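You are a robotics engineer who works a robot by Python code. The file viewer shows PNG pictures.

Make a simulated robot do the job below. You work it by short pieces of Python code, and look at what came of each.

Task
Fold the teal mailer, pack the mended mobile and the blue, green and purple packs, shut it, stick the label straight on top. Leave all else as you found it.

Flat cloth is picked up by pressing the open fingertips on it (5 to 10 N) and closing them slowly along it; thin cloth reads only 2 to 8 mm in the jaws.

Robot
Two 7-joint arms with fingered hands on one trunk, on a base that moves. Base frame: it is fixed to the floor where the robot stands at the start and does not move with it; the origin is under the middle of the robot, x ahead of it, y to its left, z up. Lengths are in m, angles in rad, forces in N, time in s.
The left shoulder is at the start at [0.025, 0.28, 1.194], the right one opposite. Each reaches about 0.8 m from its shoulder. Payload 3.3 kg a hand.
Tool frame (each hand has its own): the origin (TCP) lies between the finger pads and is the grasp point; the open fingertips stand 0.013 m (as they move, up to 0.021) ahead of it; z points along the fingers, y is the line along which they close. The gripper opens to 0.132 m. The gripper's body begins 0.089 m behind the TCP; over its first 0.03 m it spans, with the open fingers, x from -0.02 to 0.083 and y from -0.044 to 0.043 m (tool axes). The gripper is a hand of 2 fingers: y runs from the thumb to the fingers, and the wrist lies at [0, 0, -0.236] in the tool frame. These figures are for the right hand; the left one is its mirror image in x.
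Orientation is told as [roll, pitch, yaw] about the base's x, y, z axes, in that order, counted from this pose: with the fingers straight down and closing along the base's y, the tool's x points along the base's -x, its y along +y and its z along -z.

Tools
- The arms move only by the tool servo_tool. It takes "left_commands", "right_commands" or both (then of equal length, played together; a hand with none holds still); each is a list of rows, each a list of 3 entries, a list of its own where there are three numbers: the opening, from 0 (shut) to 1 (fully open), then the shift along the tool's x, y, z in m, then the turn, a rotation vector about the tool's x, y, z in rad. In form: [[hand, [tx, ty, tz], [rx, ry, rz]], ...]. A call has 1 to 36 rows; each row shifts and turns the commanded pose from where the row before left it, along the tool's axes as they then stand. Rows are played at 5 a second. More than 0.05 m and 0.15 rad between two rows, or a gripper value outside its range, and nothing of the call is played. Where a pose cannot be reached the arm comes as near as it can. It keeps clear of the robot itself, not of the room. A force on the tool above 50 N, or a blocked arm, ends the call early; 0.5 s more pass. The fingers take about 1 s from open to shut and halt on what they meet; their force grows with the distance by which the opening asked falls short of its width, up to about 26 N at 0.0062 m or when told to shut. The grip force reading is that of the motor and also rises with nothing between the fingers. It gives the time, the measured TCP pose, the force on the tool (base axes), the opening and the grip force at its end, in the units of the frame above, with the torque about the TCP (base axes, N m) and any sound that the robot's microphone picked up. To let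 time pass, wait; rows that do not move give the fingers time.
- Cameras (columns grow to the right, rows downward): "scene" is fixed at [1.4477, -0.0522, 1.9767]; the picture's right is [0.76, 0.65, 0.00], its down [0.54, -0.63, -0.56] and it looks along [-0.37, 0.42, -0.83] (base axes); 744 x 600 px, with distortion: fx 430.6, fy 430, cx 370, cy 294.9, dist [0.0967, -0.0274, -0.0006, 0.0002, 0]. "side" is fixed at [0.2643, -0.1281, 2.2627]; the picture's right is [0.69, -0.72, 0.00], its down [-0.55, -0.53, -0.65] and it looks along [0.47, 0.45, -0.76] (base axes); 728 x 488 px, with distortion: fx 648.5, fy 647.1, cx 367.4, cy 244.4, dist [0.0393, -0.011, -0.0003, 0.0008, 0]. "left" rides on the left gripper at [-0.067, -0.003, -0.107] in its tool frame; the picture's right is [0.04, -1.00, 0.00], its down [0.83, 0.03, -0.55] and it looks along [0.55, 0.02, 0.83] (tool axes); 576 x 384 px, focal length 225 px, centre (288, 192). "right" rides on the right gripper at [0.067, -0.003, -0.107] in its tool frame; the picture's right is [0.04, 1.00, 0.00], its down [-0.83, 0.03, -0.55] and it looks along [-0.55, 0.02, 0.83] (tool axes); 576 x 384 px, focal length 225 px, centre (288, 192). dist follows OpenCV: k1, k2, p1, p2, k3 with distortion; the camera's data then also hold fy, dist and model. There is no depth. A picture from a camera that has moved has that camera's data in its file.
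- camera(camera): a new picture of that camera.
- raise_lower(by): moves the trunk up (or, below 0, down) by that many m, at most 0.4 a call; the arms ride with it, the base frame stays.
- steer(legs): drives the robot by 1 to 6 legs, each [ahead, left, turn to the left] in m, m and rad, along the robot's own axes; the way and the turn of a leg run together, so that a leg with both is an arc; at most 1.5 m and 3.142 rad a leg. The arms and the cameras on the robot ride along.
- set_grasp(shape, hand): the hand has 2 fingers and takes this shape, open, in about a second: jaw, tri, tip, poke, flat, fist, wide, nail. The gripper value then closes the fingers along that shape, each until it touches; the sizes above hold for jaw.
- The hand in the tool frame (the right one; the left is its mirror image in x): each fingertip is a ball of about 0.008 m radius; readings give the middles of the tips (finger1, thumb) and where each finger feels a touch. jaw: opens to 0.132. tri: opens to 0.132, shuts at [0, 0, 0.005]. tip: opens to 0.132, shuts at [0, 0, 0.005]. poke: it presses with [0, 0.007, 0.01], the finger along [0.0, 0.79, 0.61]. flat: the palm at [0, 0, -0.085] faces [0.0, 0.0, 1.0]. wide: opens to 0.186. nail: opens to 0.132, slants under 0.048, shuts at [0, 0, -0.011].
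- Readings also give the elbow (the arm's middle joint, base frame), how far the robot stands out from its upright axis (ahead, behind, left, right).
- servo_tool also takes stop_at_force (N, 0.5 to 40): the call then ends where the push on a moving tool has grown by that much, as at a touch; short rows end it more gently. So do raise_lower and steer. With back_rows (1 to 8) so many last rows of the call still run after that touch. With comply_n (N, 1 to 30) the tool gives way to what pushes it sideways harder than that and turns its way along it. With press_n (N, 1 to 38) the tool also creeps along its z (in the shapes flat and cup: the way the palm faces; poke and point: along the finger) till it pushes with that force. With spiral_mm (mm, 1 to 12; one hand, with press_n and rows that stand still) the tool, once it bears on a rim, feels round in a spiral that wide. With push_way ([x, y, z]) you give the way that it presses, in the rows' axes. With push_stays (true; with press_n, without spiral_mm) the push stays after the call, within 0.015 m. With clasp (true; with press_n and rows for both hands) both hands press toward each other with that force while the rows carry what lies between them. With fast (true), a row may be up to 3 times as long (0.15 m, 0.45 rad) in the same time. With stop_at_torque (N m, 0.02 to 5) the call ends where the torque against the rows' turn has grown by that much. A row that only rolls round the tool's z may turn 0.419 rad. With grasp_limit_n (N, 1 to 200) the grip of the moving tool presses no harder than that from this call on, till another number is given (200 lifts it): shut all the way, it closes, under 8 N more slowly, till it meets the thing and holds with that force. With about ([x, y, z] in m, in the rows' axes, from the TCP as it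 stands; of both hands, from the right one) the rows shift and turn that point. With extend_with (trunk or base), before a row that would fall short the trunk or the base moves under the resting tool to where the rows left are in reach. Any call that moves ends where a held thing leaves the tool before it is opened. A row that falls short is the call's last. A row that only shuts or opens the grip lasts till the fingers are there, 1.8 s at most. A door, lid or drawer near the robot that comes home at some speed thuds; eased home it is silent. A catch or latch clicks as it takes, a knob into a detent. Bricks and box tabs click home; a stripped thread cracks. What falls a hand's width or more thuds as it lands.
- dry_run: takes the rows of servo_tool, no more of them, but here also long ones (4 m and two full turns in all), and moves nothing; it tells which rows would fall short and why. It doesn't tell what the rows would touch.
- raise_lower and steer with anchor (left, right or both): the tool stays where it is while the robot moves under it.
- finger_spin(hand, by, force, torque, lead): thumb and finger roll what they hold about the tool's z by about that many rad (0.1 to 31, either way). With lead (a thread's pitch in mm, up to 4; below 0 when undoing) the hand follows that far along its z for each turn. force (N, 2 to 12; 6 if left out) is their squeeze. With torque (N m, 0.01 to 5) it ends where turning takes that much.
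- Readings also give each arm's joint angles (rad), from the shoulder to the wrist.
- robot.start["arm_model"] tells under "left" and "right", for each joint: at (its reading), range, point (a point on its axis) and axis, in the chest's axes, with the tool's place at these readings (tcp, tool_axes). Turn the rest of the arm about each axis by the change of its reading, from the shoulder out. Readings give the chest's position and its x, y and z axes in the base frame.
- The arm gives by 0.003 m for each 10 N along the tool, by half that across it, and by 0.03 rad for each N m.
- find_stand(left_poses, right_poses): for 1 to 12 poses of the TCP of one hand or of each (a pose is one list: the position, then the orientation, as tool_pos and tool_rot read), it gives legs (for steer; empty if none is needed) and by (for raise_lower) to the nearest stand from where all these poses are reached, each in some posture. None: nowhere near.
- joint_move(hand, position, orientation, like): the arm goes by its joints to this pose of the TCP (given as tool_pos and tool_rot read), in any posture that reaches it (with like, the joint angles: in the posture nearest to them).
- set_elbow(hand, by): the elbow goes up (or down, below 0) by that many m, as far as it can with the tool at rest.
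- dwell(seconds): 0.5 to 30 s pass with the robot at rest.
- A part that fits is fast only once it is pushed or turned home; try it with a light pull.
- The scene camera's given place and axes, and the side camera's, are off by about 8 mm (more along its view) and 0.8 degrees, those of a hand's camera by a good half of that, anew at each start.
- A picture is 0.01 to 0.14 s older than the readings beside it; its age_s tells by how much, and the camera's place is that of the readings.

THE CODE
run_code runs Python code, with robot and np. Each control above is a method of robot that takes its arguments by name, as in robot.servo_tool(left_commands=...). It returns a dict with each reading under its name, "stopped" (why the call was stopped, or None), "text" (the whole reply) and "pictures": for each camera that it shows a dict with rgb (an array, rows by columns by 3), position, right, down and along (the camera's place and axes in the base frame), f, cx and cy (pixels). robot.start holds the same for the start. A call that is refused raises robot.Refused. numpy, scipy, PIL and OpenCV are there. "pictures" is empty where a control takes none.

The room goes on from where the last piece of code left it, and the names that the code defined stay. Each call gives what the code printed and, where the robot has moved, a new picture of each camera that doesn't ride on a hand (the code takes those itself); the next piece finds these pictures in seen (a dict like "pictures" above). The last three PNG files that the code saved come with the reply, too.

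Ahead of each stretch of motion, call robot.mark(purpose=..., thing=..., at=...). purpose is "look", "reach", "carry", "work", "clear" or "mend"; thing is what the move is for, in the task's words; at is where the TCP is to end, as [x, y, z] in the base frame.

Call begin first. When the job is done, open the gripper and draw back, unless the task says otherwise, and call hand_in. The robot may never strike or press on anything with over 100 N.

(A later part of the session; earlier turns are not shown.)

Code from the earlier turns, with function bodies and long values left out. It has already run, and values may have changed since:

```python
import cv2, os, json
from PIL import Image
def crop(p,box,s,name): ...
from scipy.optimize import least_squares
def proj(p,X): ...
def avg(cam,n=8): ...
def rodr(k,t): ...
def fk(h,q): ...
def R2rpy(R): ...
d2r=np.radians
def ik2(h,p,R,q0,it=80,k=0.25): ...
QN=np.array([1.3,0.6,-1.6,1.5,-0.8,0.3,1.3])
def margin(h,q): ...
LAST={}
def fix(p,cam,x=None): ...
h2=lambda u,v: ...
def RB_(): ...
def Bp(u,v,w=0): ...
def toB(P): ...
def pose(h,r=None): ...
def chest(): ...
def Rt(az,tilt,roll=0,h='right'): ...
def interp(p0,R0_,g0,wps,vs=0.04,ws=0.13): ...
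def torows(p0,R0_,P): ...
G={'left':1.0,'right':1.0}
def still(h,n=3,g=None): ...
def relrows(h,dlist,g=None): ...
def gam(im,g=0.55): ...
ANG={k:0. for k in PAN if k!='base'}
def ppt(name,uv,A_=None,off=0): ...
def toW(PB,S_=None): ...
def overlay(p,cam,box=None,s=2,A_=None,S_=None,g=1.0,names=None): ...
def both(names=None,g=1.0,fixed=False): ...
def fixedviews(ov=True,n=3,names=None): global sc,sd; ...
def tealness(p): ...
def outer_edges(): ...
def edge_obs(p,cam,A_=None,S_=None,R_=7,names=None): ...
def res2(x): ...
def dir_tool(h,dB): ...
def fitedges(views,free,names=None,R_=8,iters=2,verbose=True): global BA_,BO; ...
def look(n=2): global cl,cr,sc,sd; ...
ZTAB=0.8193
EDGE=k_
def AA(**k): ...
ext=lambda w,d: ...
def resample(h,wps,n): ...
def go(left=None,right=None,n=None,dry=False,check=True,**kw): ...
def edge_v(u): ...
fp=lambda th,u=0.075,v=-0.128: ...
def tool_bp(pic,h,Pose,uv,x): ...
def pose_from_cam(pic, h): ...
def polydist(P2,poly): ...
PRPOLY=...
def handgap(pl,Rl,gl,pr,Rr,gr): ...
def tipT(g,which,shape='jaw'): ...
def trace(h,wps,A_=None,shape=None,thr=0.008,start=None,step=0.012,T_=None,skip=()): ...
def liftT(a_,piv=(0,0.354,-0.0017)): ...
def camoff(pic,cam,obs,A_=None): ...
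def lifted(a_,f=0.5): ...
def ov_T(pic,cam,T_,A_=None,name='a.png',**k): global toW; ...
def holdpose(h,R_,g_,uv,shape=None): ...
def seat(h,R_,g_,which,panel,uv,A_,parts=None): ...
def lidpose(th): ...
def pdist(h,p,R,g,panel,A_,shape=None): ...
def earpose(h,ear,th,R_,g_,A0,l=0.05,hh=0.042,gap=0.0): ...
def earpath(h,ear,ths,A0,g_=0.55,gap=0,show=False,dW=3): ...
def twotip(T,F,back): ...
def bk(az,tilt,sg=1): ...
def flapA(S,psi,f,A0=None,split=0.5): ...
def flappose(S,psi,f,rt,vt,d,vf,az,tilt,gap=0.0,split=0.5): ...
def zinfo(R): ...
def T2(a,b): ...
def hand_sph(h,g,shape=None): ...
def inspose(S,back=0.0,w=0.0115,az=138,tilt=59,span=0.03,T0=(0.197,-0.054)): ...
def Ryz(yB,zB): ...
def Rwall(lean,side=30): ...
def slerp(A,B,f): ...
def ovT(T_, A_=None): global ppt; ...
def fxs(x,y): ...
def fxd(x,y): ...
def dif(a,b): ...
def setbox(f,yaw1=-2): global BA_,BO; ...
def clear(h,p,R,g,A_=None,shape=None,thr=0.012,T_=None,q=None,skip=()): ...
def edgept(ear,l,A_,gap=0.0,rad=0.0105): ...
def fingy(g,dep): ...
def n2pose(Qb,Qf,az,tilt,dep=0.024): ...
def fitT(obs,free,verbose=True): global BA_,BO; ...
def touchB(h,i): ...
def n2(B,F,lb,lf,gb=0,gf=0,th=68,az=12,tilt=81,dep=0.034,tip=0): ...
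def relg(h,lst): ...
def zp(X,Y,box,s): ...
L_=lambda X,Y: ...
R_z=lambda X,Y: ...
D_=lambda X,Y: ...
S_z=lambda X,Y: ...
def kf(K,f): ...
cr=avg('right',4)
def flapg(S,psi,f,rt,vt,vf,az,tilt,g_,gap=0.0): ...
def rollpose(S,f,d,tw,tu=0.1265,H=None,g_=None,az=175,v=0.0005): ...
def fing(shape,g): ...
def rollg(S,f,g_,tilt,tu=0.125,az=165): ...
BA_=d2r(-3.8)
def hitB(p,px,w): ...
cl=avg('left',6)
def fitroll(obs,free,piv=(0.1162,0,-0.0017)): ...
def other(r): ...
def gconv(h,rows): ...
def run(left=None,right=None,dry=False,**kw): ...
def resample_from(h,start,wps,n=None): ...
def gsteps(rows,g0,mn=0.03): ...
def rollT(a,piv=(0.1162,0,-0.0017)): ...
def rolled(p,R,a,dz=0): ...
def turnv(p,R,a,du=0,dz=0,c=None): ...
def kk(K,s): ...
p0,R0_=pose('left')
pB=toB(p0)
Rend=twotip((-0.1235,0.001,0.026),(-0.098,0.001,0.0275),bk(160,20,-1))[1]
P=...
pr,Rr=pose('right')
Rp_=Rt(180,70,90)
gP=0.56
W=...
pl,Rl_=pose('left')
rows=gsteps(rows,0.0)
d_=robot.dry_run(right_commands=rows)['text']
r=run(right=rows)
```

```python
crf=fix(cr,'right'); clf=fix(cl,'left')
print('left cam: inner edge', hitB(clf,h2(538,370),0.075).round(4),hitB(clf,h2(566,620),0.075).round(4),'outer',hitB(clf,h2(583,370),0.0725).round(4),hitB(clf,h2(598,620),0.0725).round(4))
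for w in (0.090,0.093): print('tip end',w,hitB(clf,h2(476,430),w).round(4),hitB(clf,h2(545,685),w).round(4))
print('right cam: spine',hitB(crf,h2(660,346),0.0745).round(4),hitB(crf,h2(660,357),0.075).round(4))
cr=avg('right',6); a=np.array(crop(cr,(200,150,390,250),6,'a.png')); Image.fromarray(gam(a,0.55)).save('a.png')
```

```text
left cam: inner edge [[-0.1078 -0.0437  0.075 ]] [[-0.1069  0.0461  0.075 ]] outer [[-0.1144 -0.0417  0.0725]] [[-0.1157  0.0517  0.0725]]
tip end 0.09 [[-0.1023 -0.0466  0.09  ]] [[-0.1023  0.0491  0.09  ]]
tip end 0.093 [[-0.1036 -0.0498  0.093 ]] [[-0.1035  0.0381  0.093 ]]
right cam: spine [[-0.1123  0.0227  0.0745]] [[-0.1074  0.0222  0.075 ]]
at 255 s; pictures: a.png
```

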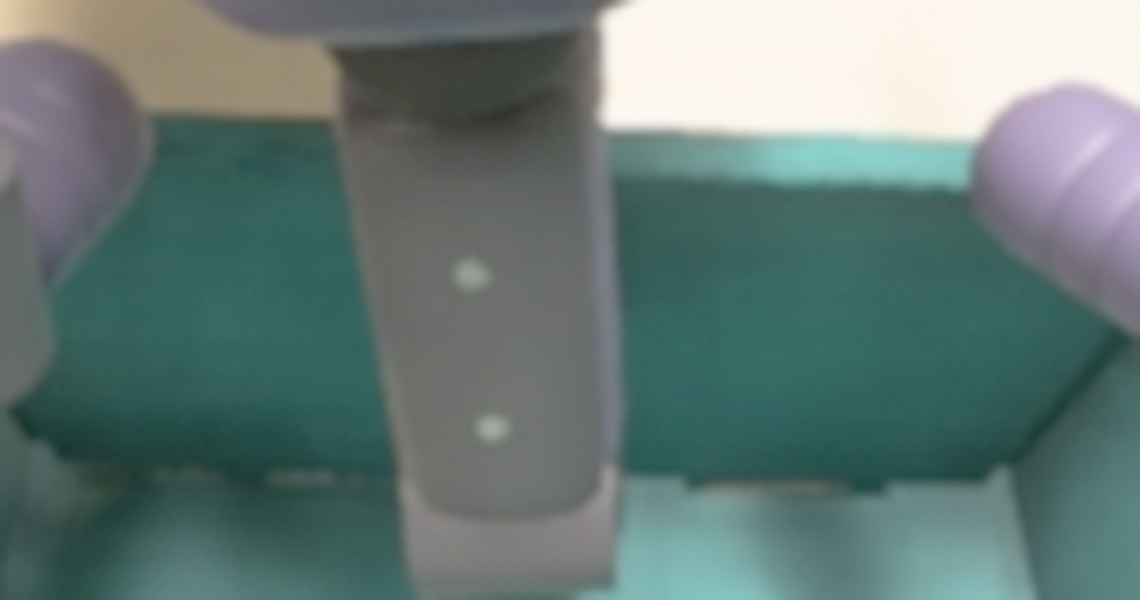

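```python
robot.mark(purpose='work',thing='teal mailer: press the left inner wall tabs into their slots',at=Bp(-0.099,-0.001,0.082).tolist())
r=run(right=relrows('right',[(-0.007,0.0005,-0.003),(-0.0098,0.001,-0.0075)]))
r=run(right=still('right',7),press_n=25,push_stays=True,push_way=dir_tool('right',(0.12,0,-1))); print(other(r),[touchB('right',i).round(4) for i in(0,1) if LAST['right_touch'] and LAST['right_touch'][i]])
heard=r.get('heard','')
if heard.count('click')<2:
    r=run(left=still('left',5),grasp_limit_n=9); print(other(r),[touchB('right',i).round(4) for i in(0,1) if LAST['right_touch'] and LAST['right_touch'][i]])
V=look(3); both(); a=np.array(crop(cr,(200,150,390,250),6,'a.png')); Image.fromarray(gam(a,0.55)).save('a.png')
```

```text
t 255.3 stopped: None {'left_touch': [[0.0001, 0.0038, 0.0007], [-0.0004, -0.0075, 0.0016]], "right joints allow a turn about the tool's z of": [1.222, -5.76]}
  right tcpB [-0.0987 -0.0002  0.087 ] zB [-0.94  0.   -0.35] F_B [-0.6 -0.7 -0.6] gap 0.0727 gf 0.0 tipsB [[-0.1039, 0.0441, 0.0856], [-0.1031, -0.0445, 0.0853]] q [0.88, 0.56, -1.54, 1.58, -0.32, 0.3, 2.32]
t 257.2 stopped: None {'left_mean force': [-2.24, 1.26, 3.03], 'left_touch': [[0.0003, 0.0033, 0.0012], [-0.0001, -0.0061, 0.0021]], 'right_mean force': [1.44, -1.17, 18.87], 'right_still pressing with': 25, 'right_touch': [[-0.0041, 0.0453, 0.0146], [-0.0044, -0.051, 0.0127]], "right joints allow a turn about the tool's z of": [1.396, -5.76], 'heard': 'click, click'}
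  right tcpB [-0.0979  0.0001  0.0826] zB [-0.95  0.01 -0.33] F_B [ 2.8 -3.  26.6] gap 0.0727 gf 0.0 tipsB [[-0.1029, 0.0444, 0.0814], [-0.1026, -0.0458, 0.0807]] q [0.86, 0.55, -1.53, 1.53, -0.3, 0.35, 2.3]
['heard: click, click'] [array([-0.11  ,  0.0455,  0.074 ]), array([-0.1089, -0.0508,  0.0742])]
at 257 s; pictures: scene, side, hl.png, hr.png, a.png
```

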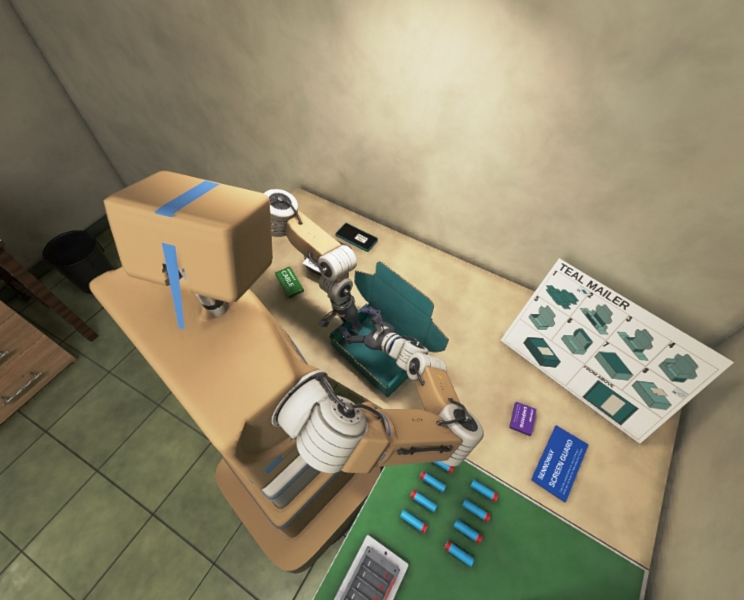

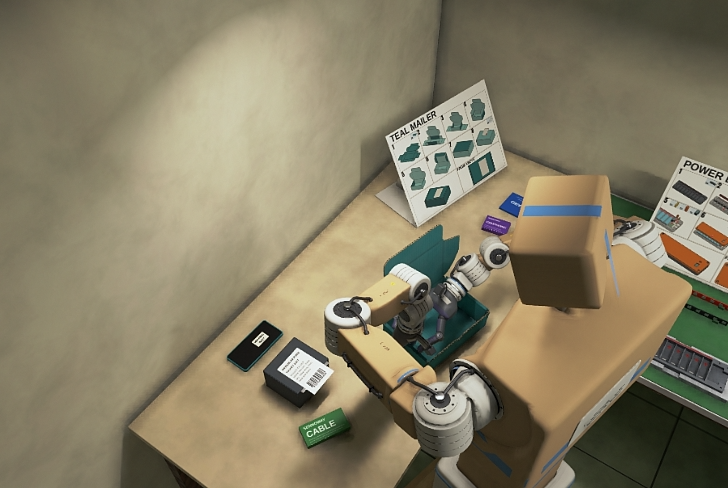

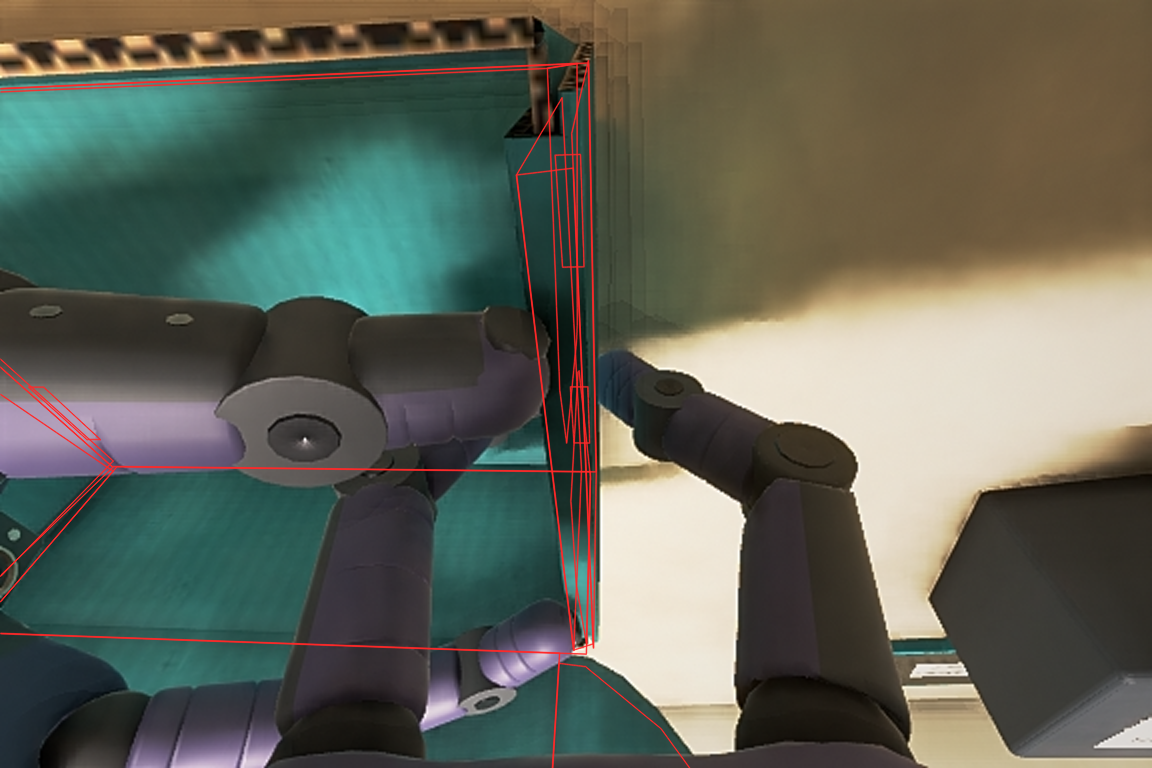

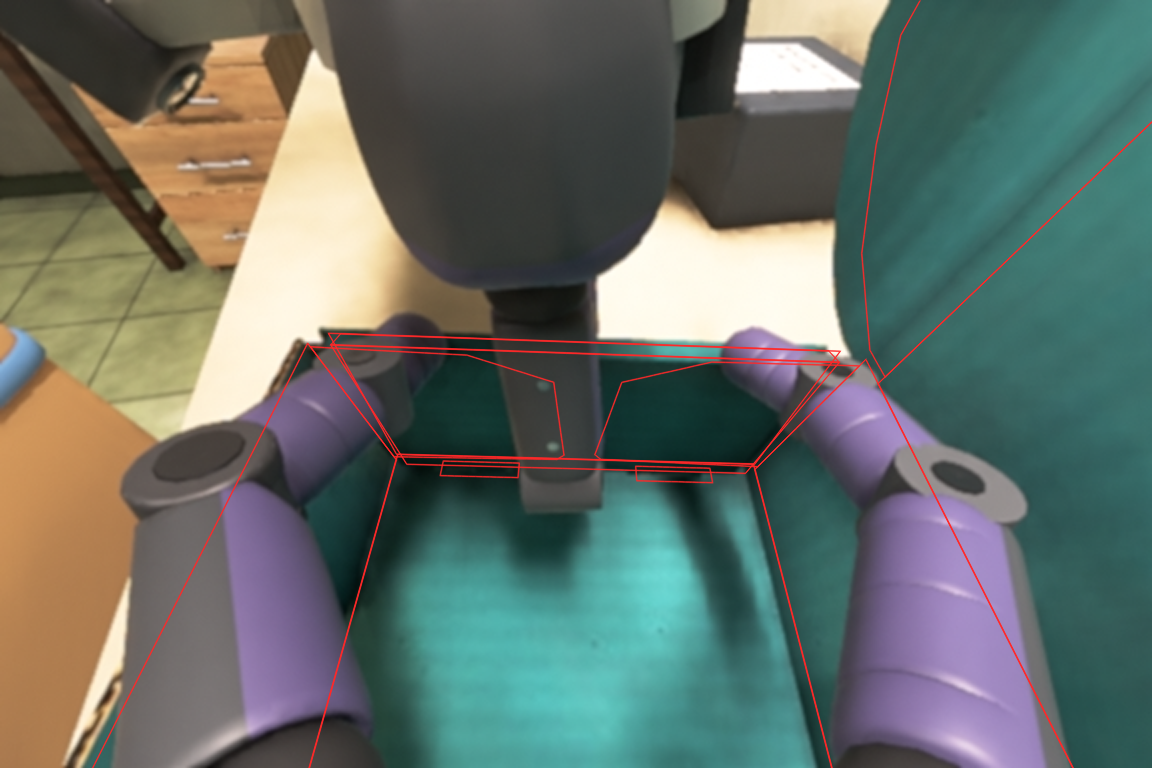

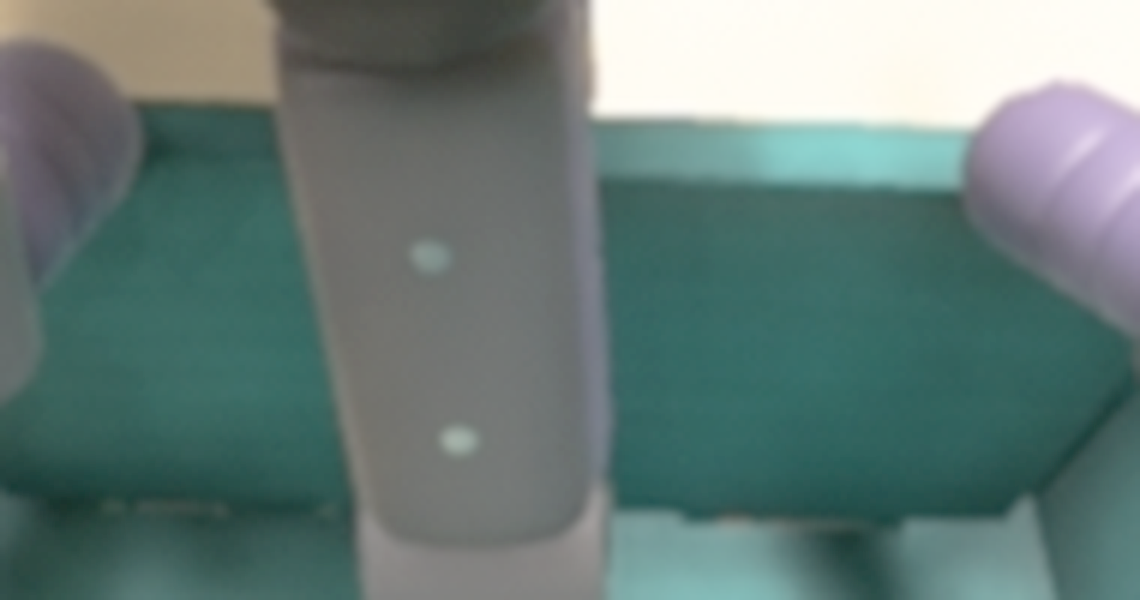

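```python
robot.mark(purpose='clear',thing='teal mailer: let go of the left wall',at=(pose('left')[0]+[0,0,0.08]).tolist())
r=run(left=still('left',2,0.22)); print(r.get('left_touch'),other(r))
sc=avg('scene',8); sd=avg('side',8)
def tile(p,box,s): return np.array(Image.fromarray(p['rgb']).crop(box).resize(((box[2]-box[0])*s,(box[3]-box[1])*s),Image.LANCZOS))
BX={'ph_s':(325,212,389,260),'ph_d':(220,312,292,378),'gr_s':(262,258,314,304),'gr_d':(292,398,360,454),'pb_s':(500,392,600,508),'pb_d':(470,180,540,240)}
def pad(a,H): return np.vstack([a,np.zeros((H-a.shape[0],a.shape[1],3),np.uint8)])
Image.fromarray(np.hstack([pad(tile(sc,BX['ph_s'],11),726),tile(sd,BX['ph_d'],11)])).save('a.png')
Image.fromarray(np.hstack([pad(tile(sc,BX['gr_s'],12),672),tile(sd,BX['gr_d'],12)])).save('b.png')
Image.fromarray(np.hstack([tile(sc,BX['pb_s'],7),pad(tile(sd,BX['pb_d'],10),812)])).save('c.png')
```

```text
t 259.2 stopped: None {'left_mean force': [-0.56, 0.67, 0.47], 'right_mean force': [2.3, -3.58, 26.49], 'right_still pressing with': 25, 'right_touch': [[-0.0045, 0.0459, 0.0144], [-0.005, -0.0497, 0.014]], "left joints allow a turn about the tool's z of": [3.84, -1.571]}
  left tcpB [-0.1119 -0.0007  0.0275] zB [ 0.06  0.13 -0.99] F_B [1.1 0.3 0.5] gap 0.0283 gf 0.0 tipsB [[-0.0904, -0.0004, 0.0235], [-0.1353, -0.0001, 0.0217]] q [1.34, -0.01, -1.78, 1.53, -1.28, -0.36, 1.53]
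None []
at 259 s; pictures: scene, side, a.png, b.png, c.png
```

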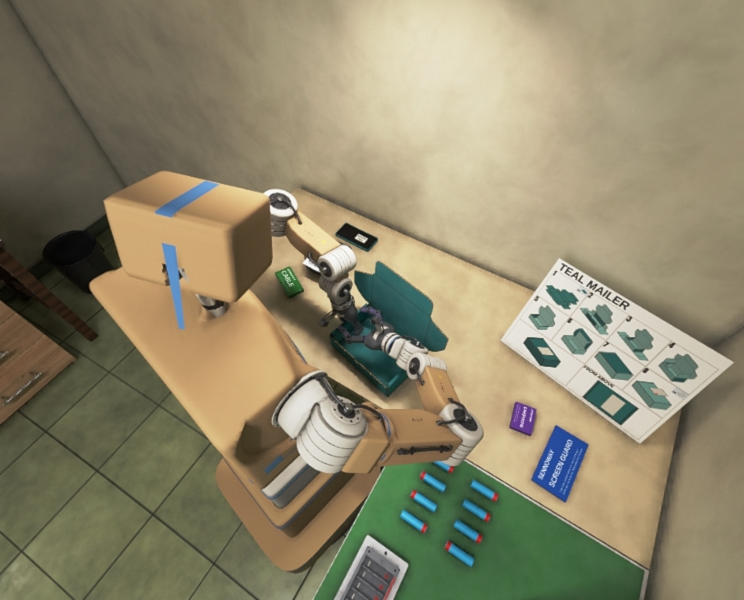

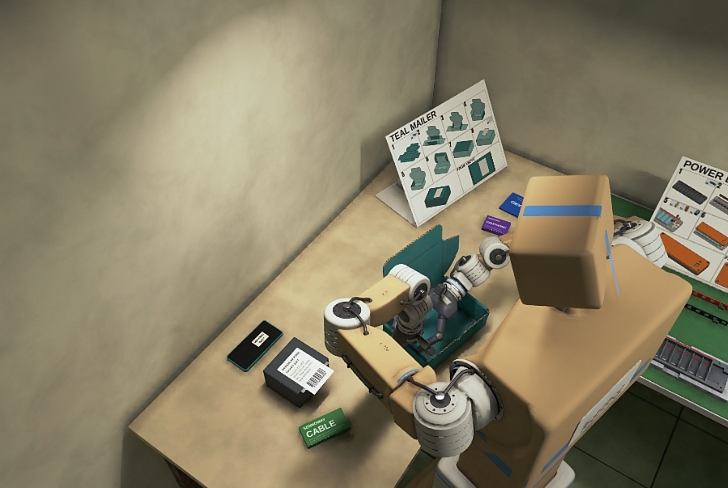

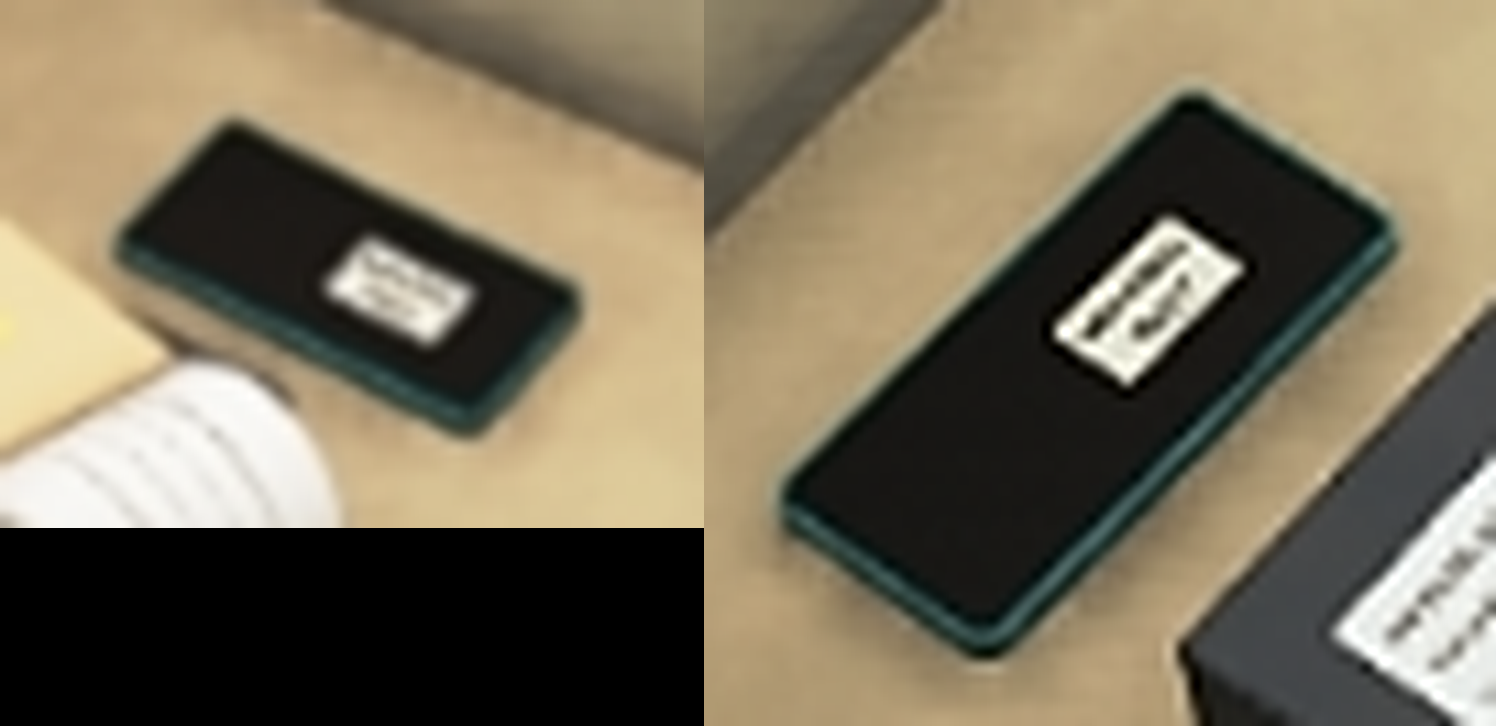

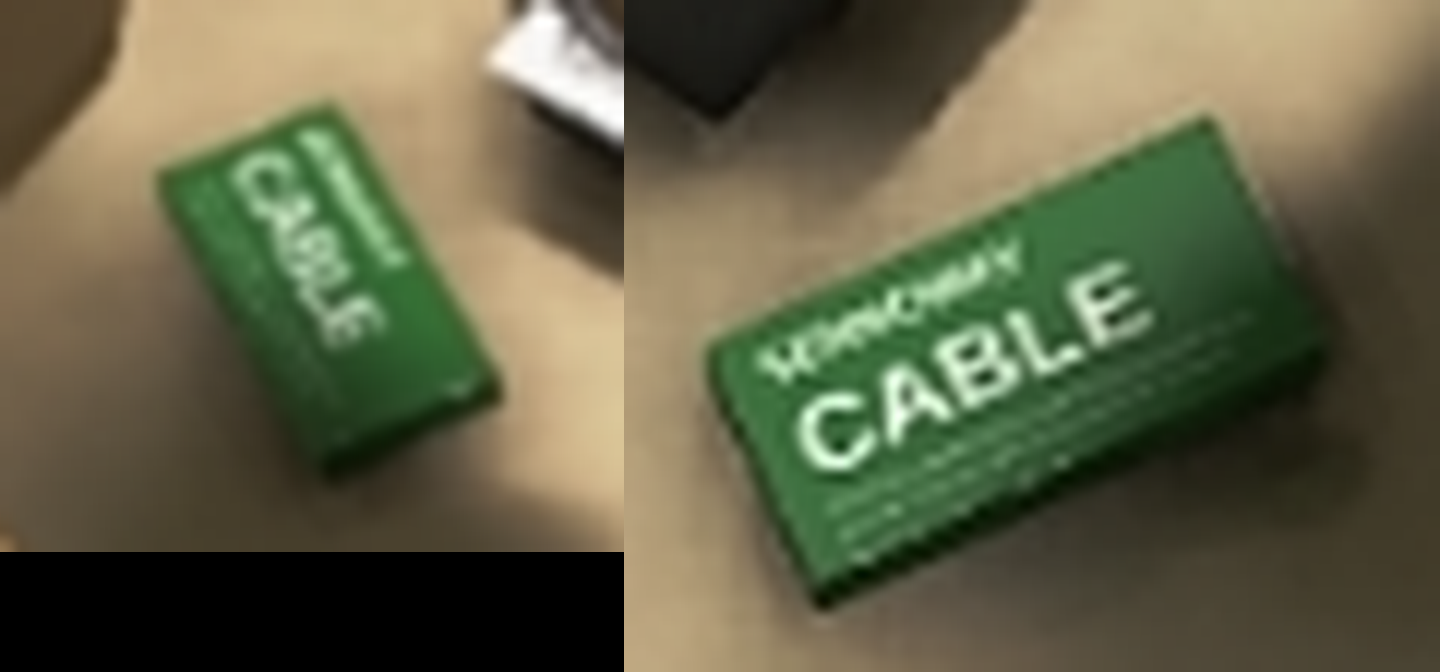

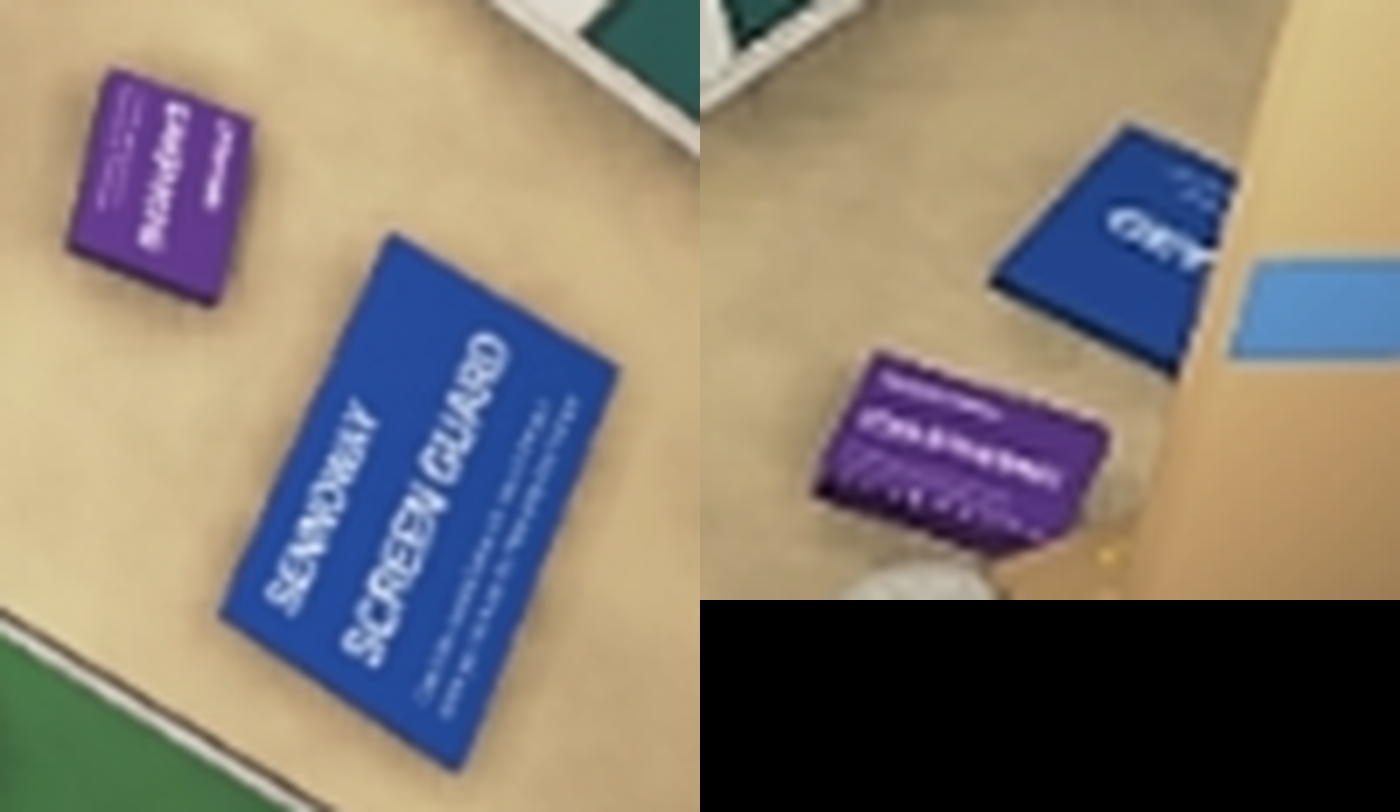

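```python
def cub(x,sx,sy,top):
    c=np.array([x[0],x[1],ZTAB+(x[5] if top else 0)]); e=np.array([np.cos(x[2]),np.sin(x[2]),0]); n=np.array([-e[1],e[0],0]); return c+sx*e*x[3]/2+sy*n*x[4]/2
def fitcub(obs,x0):
    def res(x): return np.concatenate([proj(fix(p,cm),cub(x,*k)[None])[0]-px for p,cm,k,px in obs])
    s_=least_squares(res,x0,x_scale=[.01,.01,.1,.01,.01,.01]); x=s_.x; print('c',x[:2].round(4),'yaw',np.degrees(x[2]).round(1),'dims',(x[3:]*1000).round(1),'res',np.abs(s_.fun).max().round(2)); return x
ps=lambda X,Y: zp(X,Y,BX['ph_s'],11); pd_=lambda X,Y: zp(X-704,Y,BX['ph_d'],11)
PH=fitcub([(sc,'scene',(-1,1,1),ps(232,110)),(sc,'scene',(-1,-1,1),ps(108,238)),(sc,'scene',(1,1,1),ps(588,288)),(sc,'scene',(1,-1,0),ps(474,445)),(sc,'scene',(-1,-1,0),ps(112,264)),(sc,'scene',(1,-1,1),ps(472,416)),
 (sd,'side',(1,1,1),pd_(1192,78)),(sd,'side',(1,-1,1),pd_(1402,222)),(sd,'side',(-1,1,1),pd_(773,495)),(sd,'side',(-1,-1,0),pd_(990,672)),(sd,'side',(-1,-1,1),pd_(988,645))],[0.717,0.716,0.1,0.147,0.07,0.01])
gs=lambda X,Y: zp(X,Y,BX['gr_s'],12); gd=lambda X,Y: zp(X-624,Y,BX['gr_d'],12)
GR=fitcub([(sc,'scene',(-1,-1,1),gs(156,172)),(sc,'scene',(-1,1,1),gs(328,98)),(sc,'scene',(1,1,1),gs(496,368)),(sc,'scene',(1,1,0),gs(502,402)),(sc,'scene',(1,-1,0),gs(326,487)),(sc,'scene',(1,-1,1),gs(320,452)),
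 (sd,'side',(-1,1,1),gd(704,350)),(sd,'side',(1,1,1),gd(1210,113)),(sd,'side',(1,-1,1),gd(1328,340)),(sd,'side',(-1,-1,1),gd(812,584)),(sd,'side',(-1,-1,0),gd(818,615))],[0.69,0.414,-0.33,0.107,0.053,0.015])
bs=lambda X,Y: zp(X,Y,BX['pb_s'],7); bd=lambda X,Y: zp(X-700,Y,BX['pb_d'],10)
BL=fitcub([(sc,'scene',(1,1,1),bs(391,230)),(sc,'scene',(1,-1,1),bs(622,368)),(sc,'scene',(-1,-1,1),bs(460,774)),(sc,'scene',(-1,1,1),bs(219,615)),(sd,'side',(1,-1,1),bd(1128,121)),(sd,'side',(1,1,1),bd(991,270)),(sd,'side',(1,1,0),bd(989,290))],[1.624,0.479,1.67,0.166,0.083,0.007])
PU=fitcub([(sc,'scene',(1,1,1),bs(109,66)),(sc,'scene',(1,-1,1),bs(254,118)),(sc,'scene',(-1,-1,1),bs(219,297)),(sc,'scene',(-1,1,1),bs(68,238)),(sc,'scene',(-1,1,0),bs(66,252)),(sd,'side',(1,-1,1),bd(875,346)),(sd,'side',(-1,-1,1),bd(1113,425)),(sd,'side',(1,1,1),bd(817,464)),(sd,'side',(1,1,0),bd(811,497))],[1.5,0.514,1.86,0.075,0.053,0.014])
print('printer',np.round(PRPOLY,3).tolist())
```

```text
c [0.725  0.7086] yaw 7.5 dims [142.   66.9  13.8] res 0.46
c [0.6908 0.4139] yaw -19.1 dims [108.5  52.5  18.3] res 0.63
c [1.6227 0.4778] yaw 96.2 dims [164.7  84.8   5.9] res 0.65
c [1.499  0.5135] yaw 108.4 dims [73.9 54.1 13.5] res 0.58
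printer [[0.671, 0.601], [0.787, 0.618], [0.803, 0.509], [0.784, 0.507], [0.789, 0.474], [0.709, 0.462], [0.705, 0.495], [0.687, 0.492]]
at 259 s; pictures: none, as the robot has not moved
```

```python
def Rv(ydeg,tilt=0,side=0):
    """fingers down, closing axis at world heading ydeg; tilt about y (+: fingertips toward tool +x); side: about x"""
    y=np.array([np.cos(d2r(ydeg)),np.sin(d2r(ydeg)),0]); z=np.array([0,0,-1.]); R=np.c_[np.cross(y,z),y,z]
    return R@rodr(np.array([0,1.,0]),d2r(tilt))@rodr(np.array([1.,0,0]),d2r(side))
def PL(p,R): return [*map(float,p),*map(float,R2rpy(R))]
yb=np.degrees(BA_)
def ikscan(h,p,R,dz=0,base=None):
    pc,Rc=chest(); pc=pc+[0,0,dz]
    if base is not None:
        x0=np.array(LAST['robot x, y, heading']); Rz=rodr(np.array([0,0,1.]),base[2]-x0[2]); pc=np.r_[base[:2],0]+Rz@(pc-np.r_[x0[:2],0]); Rc=Rz@Rc
    best=None
    for q0 in (QN,np.array([1.2,0.4,-1.6,1.5,-1.0,-0.3,0.0]),np.array([1.2,0.4,-1.6,1.5,-1.0,-0.3,2.5])):
        q,e=ik2(h,Rc.T@(np.array(p)-pc),Rc.T@R,q0); sc_=(e>0.001,-margin(h,q) if e<=0.001 else e)
        if best is None or sc_<best[0]: best=(sc_,q,e)
    return 'e %.0f m %.2f'%(best[2]*1000,margin(h,best[1])),best[1].round(2)
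pph=np.array([PH[0],PH[1],ZTAB+0.015]); pgr=np.array([GR[0],GR[1],ZTAB+0.015]); pbl=np.array([BL[0],BL[1],ZTAB+0.014]); ppu=np.array([PU[0],PU[1],ZTAB+0.015]); pbx=Bp(0,0.005,0.016)
for nm,h,p,yd in (('phone','left',pph,97.5),('phone','left',pph,-82.5),('green','left',pgr,70.9),('green','left',pgr,-109.1),('boxL','left',pbx,90+yb),('boxL','left',pbx,-90+yb),('blue','right',pbl,186.2),('blue','right',pbl,6.2),('purple','right',ppu,198.4),('purple','right',ppu,18.4),('boxR','right',pbx,90+yb),('boxR','right',pbx,-90+yb)):
    print(nm,yd,[(dz,*ikscan(h,p,Rv(yd),dz)) for dz in (0,-0.12)])
for L,Rr_ in (([PL(pph,Rv(-82.5)),PL(pbx,Rv(-90+yb))],None),([PL(pph,Rv(97.5))],None),(None,[PL(pbl,Rv(186.2))]),([PL(pph,Rv(-82.5)),PL(pgr,Rv(-109)),PL(pbx,Rv(-90+yb))],[PL(pbl,Rv(186.2)),PL(ppu,Rv(198)),PL(pbx,Rv(-90+yb))])):
    kw={}
    if L: kw['left_poses']=L
    if Rr_: kw['right_poses']=Rr_
    r=robot.find_stand(**kw); print(r['text'] if r else r)
```

```text
phone 97.5 [(0, 'e 61 m 0.42', array([ 1.02,  0.04,  0.03,  0.45, -0.  , -1.4 ,  0.17])), (-0.12, 'e 215 m 0.02', array([ 1.56, -0.02, -2.55,  0.05, -0.2 ,  1.38,  2.98]))]
phone -82.5 [(0, 'e 229 m 0.02', array([ 1.5 ,  0.14, -2.55,  0.45, -0.03,  1.  ,  0.12])), (-0.12, 'e 230 m 0.02', array([ 1.58,  0.01, -2.55,  0.08, -0.06,  1.43,  0.09]))]
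green 70.9 [(0, 'e 0 m 0.41', array([ 1.46,  0.79, -2.03,  1.85, -1.06, -0.23,  2.34])), (-0.12, 'e 0 m 0.30', array([ 1.93,  0.82, -2.17,  2.11, -1.16,  0.04,  2.55]))]
green -109.1 [(0, 'e 0 m 0.42', array([ 1.47,  0.79, -2.05,  1.86, -1.05, -0.22, -0.8 ])), (-0.12, 'e 0 m 0.31', array([ 1.94,  0.81, -2.18,  2.11, -1.15,  0.04, -0.59]))]
boxL 85.82537290522083 [(0, 'e 83 m 0.02', array([ 0.69, -0.38, -0.51,  0.77, -0.89, -1.59,  1.6 ])), (-0.12, 'e 67 m 0.02', array([ 1.65, -0.38, -1.81,  0.87, -1.4 ,  0.23,  2.97]))]
boxL -94.17462709477917 [(0, 'e 121 m 0.02', array([ 1.37, -0.38, -2.12,  0.68, -1.15,  0.22, -0.21])), (-0.12, 'e 67 m 0.02', array([ 1.79, -0.38, -2.04,  1.02, -1.16,  0.45,  0.02]))]
blue 186.2 [(0, 'e 149 m 0.02', array([ 1.36,  0.7 , -2.55,  0.41, -0.05,  1.01,  0.68])), (-0.12, 'e 168 m 0.02', array([ 1.64,  0.6 , -2.55,  0.32, -0.71,  1.22,  0.11]))]
blue 6.2 [(0, 'e 148 m 0.02', array([ 1.29,  0.61, -2.55,  0.25, -0.36,  0.96,  2.98])), (-0.12, 'e 131 m 0.02', array([ 1.6 ,  0.59, -2.55,  0.28, -0.83,  1.15,  2.98]))]
purple 198.4 [(0, 'e 17 m 0.02', array([ 1.35,  0.39, -2.55,  0.32, -0.75,  0.86,  0.05])), (-0.12, 'e 0 m 0.22', array([ 1.7 ,  0.52, -2.35,  0.61, -1.2 ,  0.64, -0.23]))]
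purple 18.4 [(0, 'e 33 m 0.02', array([ 1.39,  0.42, -2.55,  0.42, -0.69,  0.83, -2.98])), (-0.12, 'e 0 m 0.17', array([ 1.65,  0.49, -2.26,  0.47, -1.3 ,  0.61,  2.79]))]
boxR 85.82537290522083 [(0, 'e 0 m 0.09', array([ 1.33,  0.02, -1.79,  1.36, -1.3 , -0.19,  2.91])), (-0.12, 'e 35 m 0.02', array([ 1.6 ,  0.06, -1.66,  1.6 , -1.45,  0.02,  2.98]))]
boxR -94.17462709477917 [(0, 'e 0 m 0.36', array([ 1.49, -0.04, -2.06,  1.42, -1.08, -0.02, -0.09])), (-0.12, 'e 0 m 0.38', array([ 1.89, -0.02, -2.07,  1.69, -1.04,  0.25,  0.12]))]
legs: [[0.075, 0.0, 0.0], [0.0, 0.0, -0.262]]
by: -0.2
legs: [[0.075, 0.0, 0.0], [0.0, 0.0, -0.262]]
by: -0.2
legs: [[0.0, -0.075, 0.0], [0.0, 0.0, 0.262]]
by: -0.2
legs: None
by: None
at 259 s; pictures: scene, side
```

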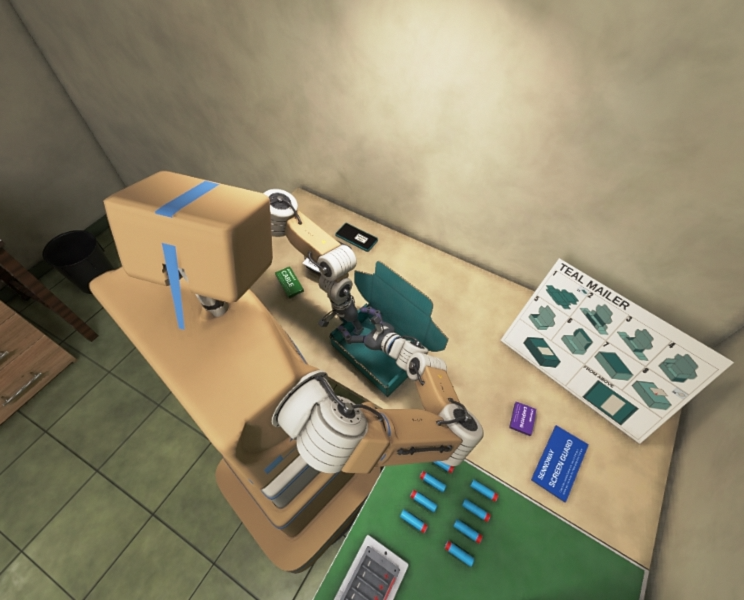

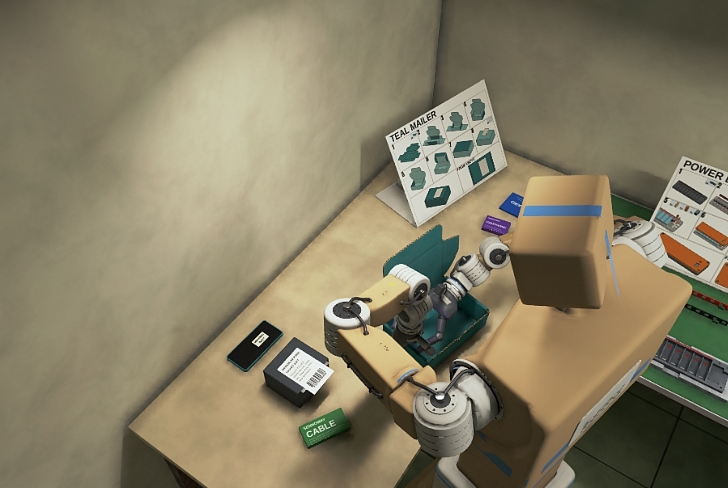

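```python
print(QN)
pc,Rc=chest()
for h in('left','right'): print(h,(fk(h,np.array(LAST[h+'_joint angles']))[2]@Rc.T+pc).round(3).tolist())
print(robot.start['chest position'],robot.start['chest axes'],robot.start['stands out'],robot.start['robot x, y, heading'])
```

```text
[ 1.3  0.6 -1.6  1.5 -0.8  0.3  1.3]
left [[0.769, 0.106, 1.279], [0.703, 0.111, 1.279], [0.711, 0.195, 1.258], [0.756, 0.389, 1.204], [0.95, 0.397, 1.155], [0.954, 0.381, 1.086], [0.957, 0.388, 1.031]]
right [[1.196, 0.072, 1.277], [1.262, 0.067, 1.277], [1.311, 0.12, 1.227], [1.403, 0.256, 1.103], [1.262, 0.372, 1.021], [1.206, 0.392, 0.982], [1.154, 0.396, 0.964]]
[0.0097, 0.0025, 1.1943] [[0.9996, -0.0001, -0.0287], [0.0, 1.0, -0.0022], [0.0287, 0.0022, 0.9996]] [0.387, 0.28, 0.56, 0.342] [-0.0012, 0.0, -0.001]
at 259 s; pictures: none, as the robot has not moved
```

```python
def chest_at(dz=0,base=None):
    pc,Rc=chest(); pc=pc+[0,0,dz]
    if base is not None:
        x0=np.array(LAST['robot x, y, heading']); Rz=rodr(np.array([0,0,1.]),base[2]-x0[2]); pc=np.r_[base[:2],0]+Rz@(pc-np.r_[x0[:2],0]); Rc=Rz@Rc
    return pc,Rc
SEEDS=[[1.3,0.6,-1.6,1.5,-0.8,0.3],[1.0,0.1,0.0,0.6,0,-1.3],[1.1,0.2,-0.8,0.7,-0.7,-1.0],[1.5,0.4,-2.2,0.8,-0.9,0.6],[0.6,0.4,-0.6,1.3,-0.4,-0.8]]
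def iks(h,p,R,dz=0,base=None,all_=False):
    pc,Rc=chest_at(dz,base); out=[]
    for s_ in SEEDS:
        for q7 in(-1.5,0.3,2.0):
            q,e=ik2(h,Rc.T@(np.array(p)-pc),Rc.T@R,np.r_[s_,q7],it=45); out.append((e>0.001,-margin(h,q) if e<=0.001 else e,q,e))
            if e<=0.001 and margin(h,q)>0.45 and not all_: break
    out.sort(key=lambda x:x[:2]); _,_,q,e=out[0]
    return ('m%.2f'%margin(h,q) if e<=0.001 else 'E%.0f'%(e*1000)),q.round(2).tolist()
for base in (None,(0.978,0.07,1.25),(0.965,0.10,1.25),(0.978,0.13,1.49)):
    for dz in (0,-0.08):
        print(base,dz,'phone',iks('left',pph,Rv(97.5),dz,base),iks('left',pph,Rv(-82.5),dz,base)[0],'box',iks('left',pbx,Rv(90+yb,15),dz,base)[0],iks('left',pbx,Rv(-90+yb,-15),dz,base)[0])
print(zinfo(Rv(90+yb,15)),zinfo(Rv(-90+yb,-15)),zinfo(Rv(186.2,25)))
for dz in(0,-0.08):
    for tl in (20,30): print('blue',dz,tl,iks('right',pbl,Rv(186.2,tl),dz),iks('right',pbl,Rv(6.2,-tl),dz),iks('right',pbl,Rv(186.2,-tl),dz)[0],iks('right',pbl,Rv(6.2,tl),dz)[0])
```

```text
None 0 phone ('E59', [0.99, 0.04, 0.03, 0.51, -0.0, -1.41, 0.17]) E59 box E171 E171
None -0.08 phone ('E42', [1.13, 0.04, 0.02, 0.48, -0.0, -1.55, 0.17]) E42 box E149 E150
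(0.978, 0.07, 1.25) 0 phone ('E8', [1.13, 0.28, 0.14, 0.11, 0.0, -1.24, 0.14]) E8 box E16 E18
(0.978, 0.07, 1.25) -0.08 phone ('m0.42', [1.08, 0.34, 0.19, 0.48, -0.56, -1.59, 0.63]) m0.41 box E48 E48
(0.965, 0.1, 1.25) 0 phone ('m0.54', [0.91, 0.15, 0.19, 0.58, 0.54, -1.47, -0.32]) m0.48 box E37 E39
(0.965, 0.1, 1.25) -0.08 phone ('m0.28', [1.01, 0.31, 0.36, 0.62, -1.07, -1.73, 1.07]) m0.33 box E57 E57
(0.978, 0.13, 1.49) 0 phone ('E13', [1.19, 0.04, 0.02, 0.05, 0.0, -1.2, 0.17]) E13 box E130 E130
(0.978, 0.13, 1.49) -0.08 phone ('m0.42', [1.12, 0.08, 0.05, 0.47, -0.43, -1.58, 0.54]) m0.37 box E111 E111
az -180 tilt 14 az 180 tilt 14 az -79 tilt 25
blue 0 20 ('E71', [0.89, 0.53, 0.12, 0.49, -0.0, -1.65, -2.24]) ('E73', [1.1, 0.55, 0.02, 0.12, -0.01, -1.46, 0.9]) m0.61 m0.56
blue 0 30 ('E97', [1.11, 0.52, -0.1, 0.13, -0.01, -1.57, -2.2]) ('E95', [0.9, 0.53, -0.0, 0.5, 0.01, -1.75, 0.92]) m0.74 m0.70
blue -0.08 20 ('E52', [1.24, 0.56, -0.05, 0.13, -0.01, -1.61, -2.27]) ('E48', [1.01, 0.55, 0.07, 0.53, 0.02, -1.8, 0.85]) m0.52 m0.47
blue -0.08 30 ('E77', [1.06, 0.55, -0.07, 0.46, 0.01, -1.89, -2.25]) ('E76', [1.06, 0.55, -0.07, 0.47, 0.01, -1.89, 0.89]) m0.72 m0.44
at 259 s; pictures: none, as the robot has not moved
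```

```python
im=np.ascontiguousarray(gam(tile(sc,(180,290,440,590),3),0.75)); scf=fix(sc,'scene')
def dr(P,col):
    uv=(proj(scf,np.array(P))-[180,290]+.5)*3-.5; cv2.polylines(im,[np.round(uv).astype(np.int32)],False,col,1,cv2.LINE_AA)
x0=np.array(LAST['robot x, y, heading']); fw=np.array([np.cos(x0[2]),np.sin(x0[2]),0]); lf=np.array([-fw[1],fw[0],0]); c0=np.r_[x0[:2],0]
for a_,col in ((0.0,(255,255,0)),(0.1,(255,0,0)),(0.15,(0,0,255))):
    dr([c0+fw*a_+[0,0,z] for z in np.linspace(0.3,1.2,10)],col)
for z in (0.6,0.8,1.0): dr([c0+fw*a_+[0,0,z] for a_ in (0,0.2)],(0,255,255))
Image.fromarray(im).save('a.png')
cr=avg('right',2); cl=avg('left',2); Image.fromarray(overlay(cr,'right',names=[])).save('b.png')
```

```text
at 259 s; pictures: a.png, b.png
```

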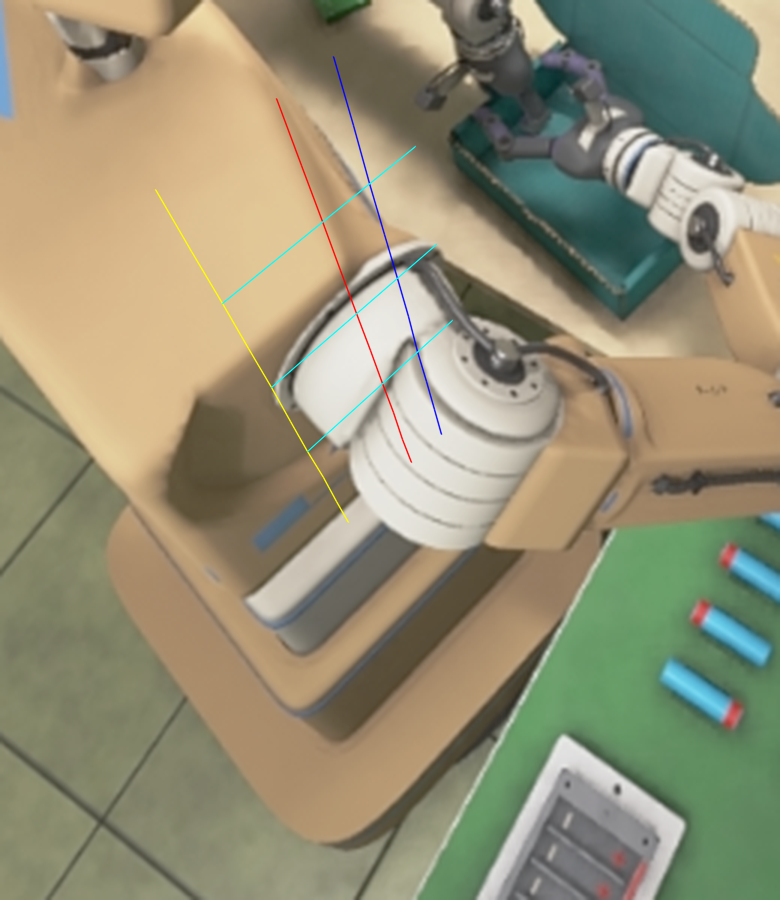

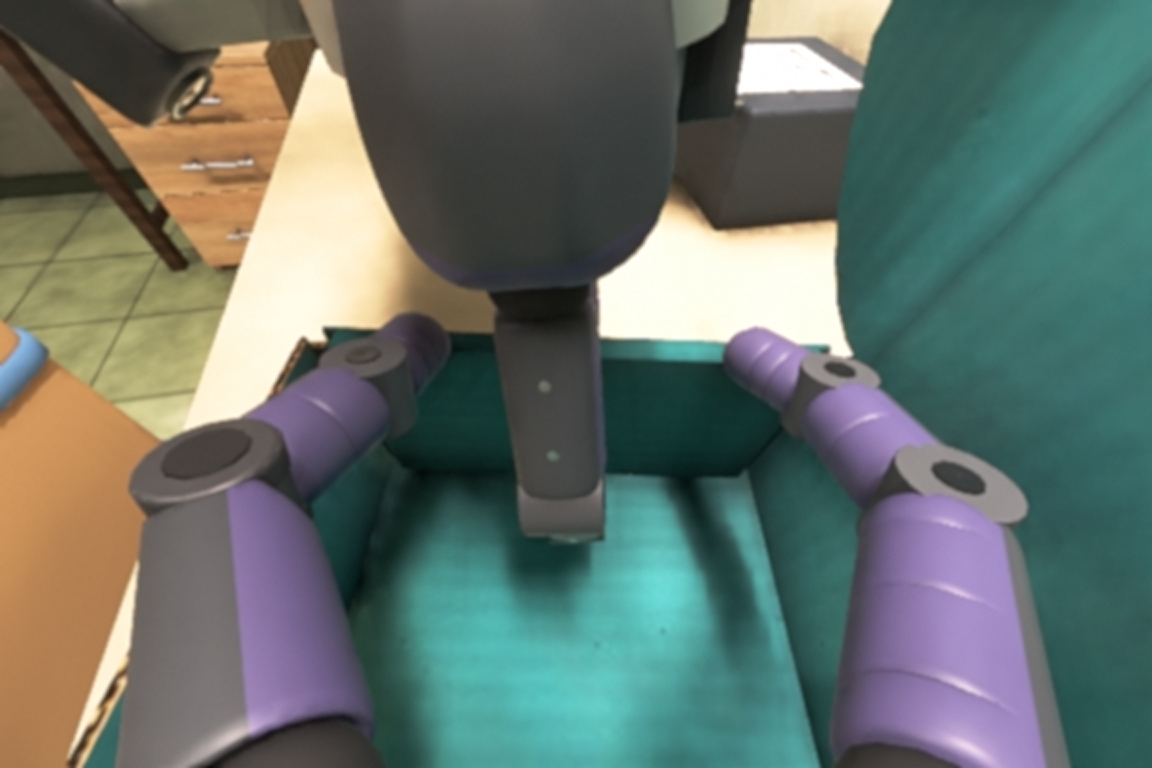

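```python
def campose(h,p,R,ref):
    pr_,Rr2=pose(h); f_=fix(ref,h); d=dict(f_)
    for k in('right','down','along'): d[k]=R@Rr2.T@np.array(f_[k])
    d['position']=p+R@Rr2.T@(np.array(f_['position'])-pr_); return d
def oldB(o,a,P): return np.array(o)+rodr(np.array([0,0,1.]),d2r(a))@np.array(P)
def oldR(a,az,tilt,roll): return rodr(np.array([0,0,1.]),d2r(a))@RB_().T@Rt(az,tilt,roll)
c198=campose('left',oldB((1.0834,0.4056,0.821),-4.0,(-0.1618,0.0021,0.0833)),oldR(-4,0,66,-90),cl)
c201=campose('left',oldB((1.0834,0.4056,0.821),-4.0,(-0.1009,-0.0009,0.0401)),oldR(-4,0,63,-90),cl)
c209=campose('left',oldB((1.0794,0.4059,0.821),-3.8,(-0.1566,-0.0018,0.1078)),oldR(-3.8,2,69.5,-90),cl)
c227=campose('left',oldB((1.0794,0.4059,0.821),-3.8,(-0.2565,-0.0963,0.0171)),RB_()@RB_().T@inspose('L',0.068,0.016,tilt=66,span=0.034)[1],cl)
def rp(a,b,z): return c0+fw*a+lf*b+[0,0,z]
def res(x):
    a,b,z,ar=x
    return np.r_[proj(c198,rp(a,-b,z)[None])[0]-h2(978,213),proj(c201,rp(a,-b,z)[None])[0]-h2(1102,203),proj(c209,rp(a,-b,z)[None])[0]-h2(960,275),proj(fix(cr,'right'),rp(a,b,z)[None])[0]-h2(45,350),proj(scf,rp(-ar,-b,z)[None])[0]-zp(297,714,(180,290),3)]
s_=least_squares(res,[0.12,0.12,0.7,0.12]); print(s_.x.round(3),s_.fun.round(1))
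print('edge dist',(np.polyval(EDGE,x0[0])-x0[1])/np.hypot(1,EDGE[0]))
```

```text
[-0.037  0.184  0.734  0.148] [ 10.1   5.2  -7.    3.7  14.3   1.1  12.9 -13.   -7.7  -7.7]
edge dist 0.1803652416547242
at 259 s; pictures: none, as the robot has not moved
```

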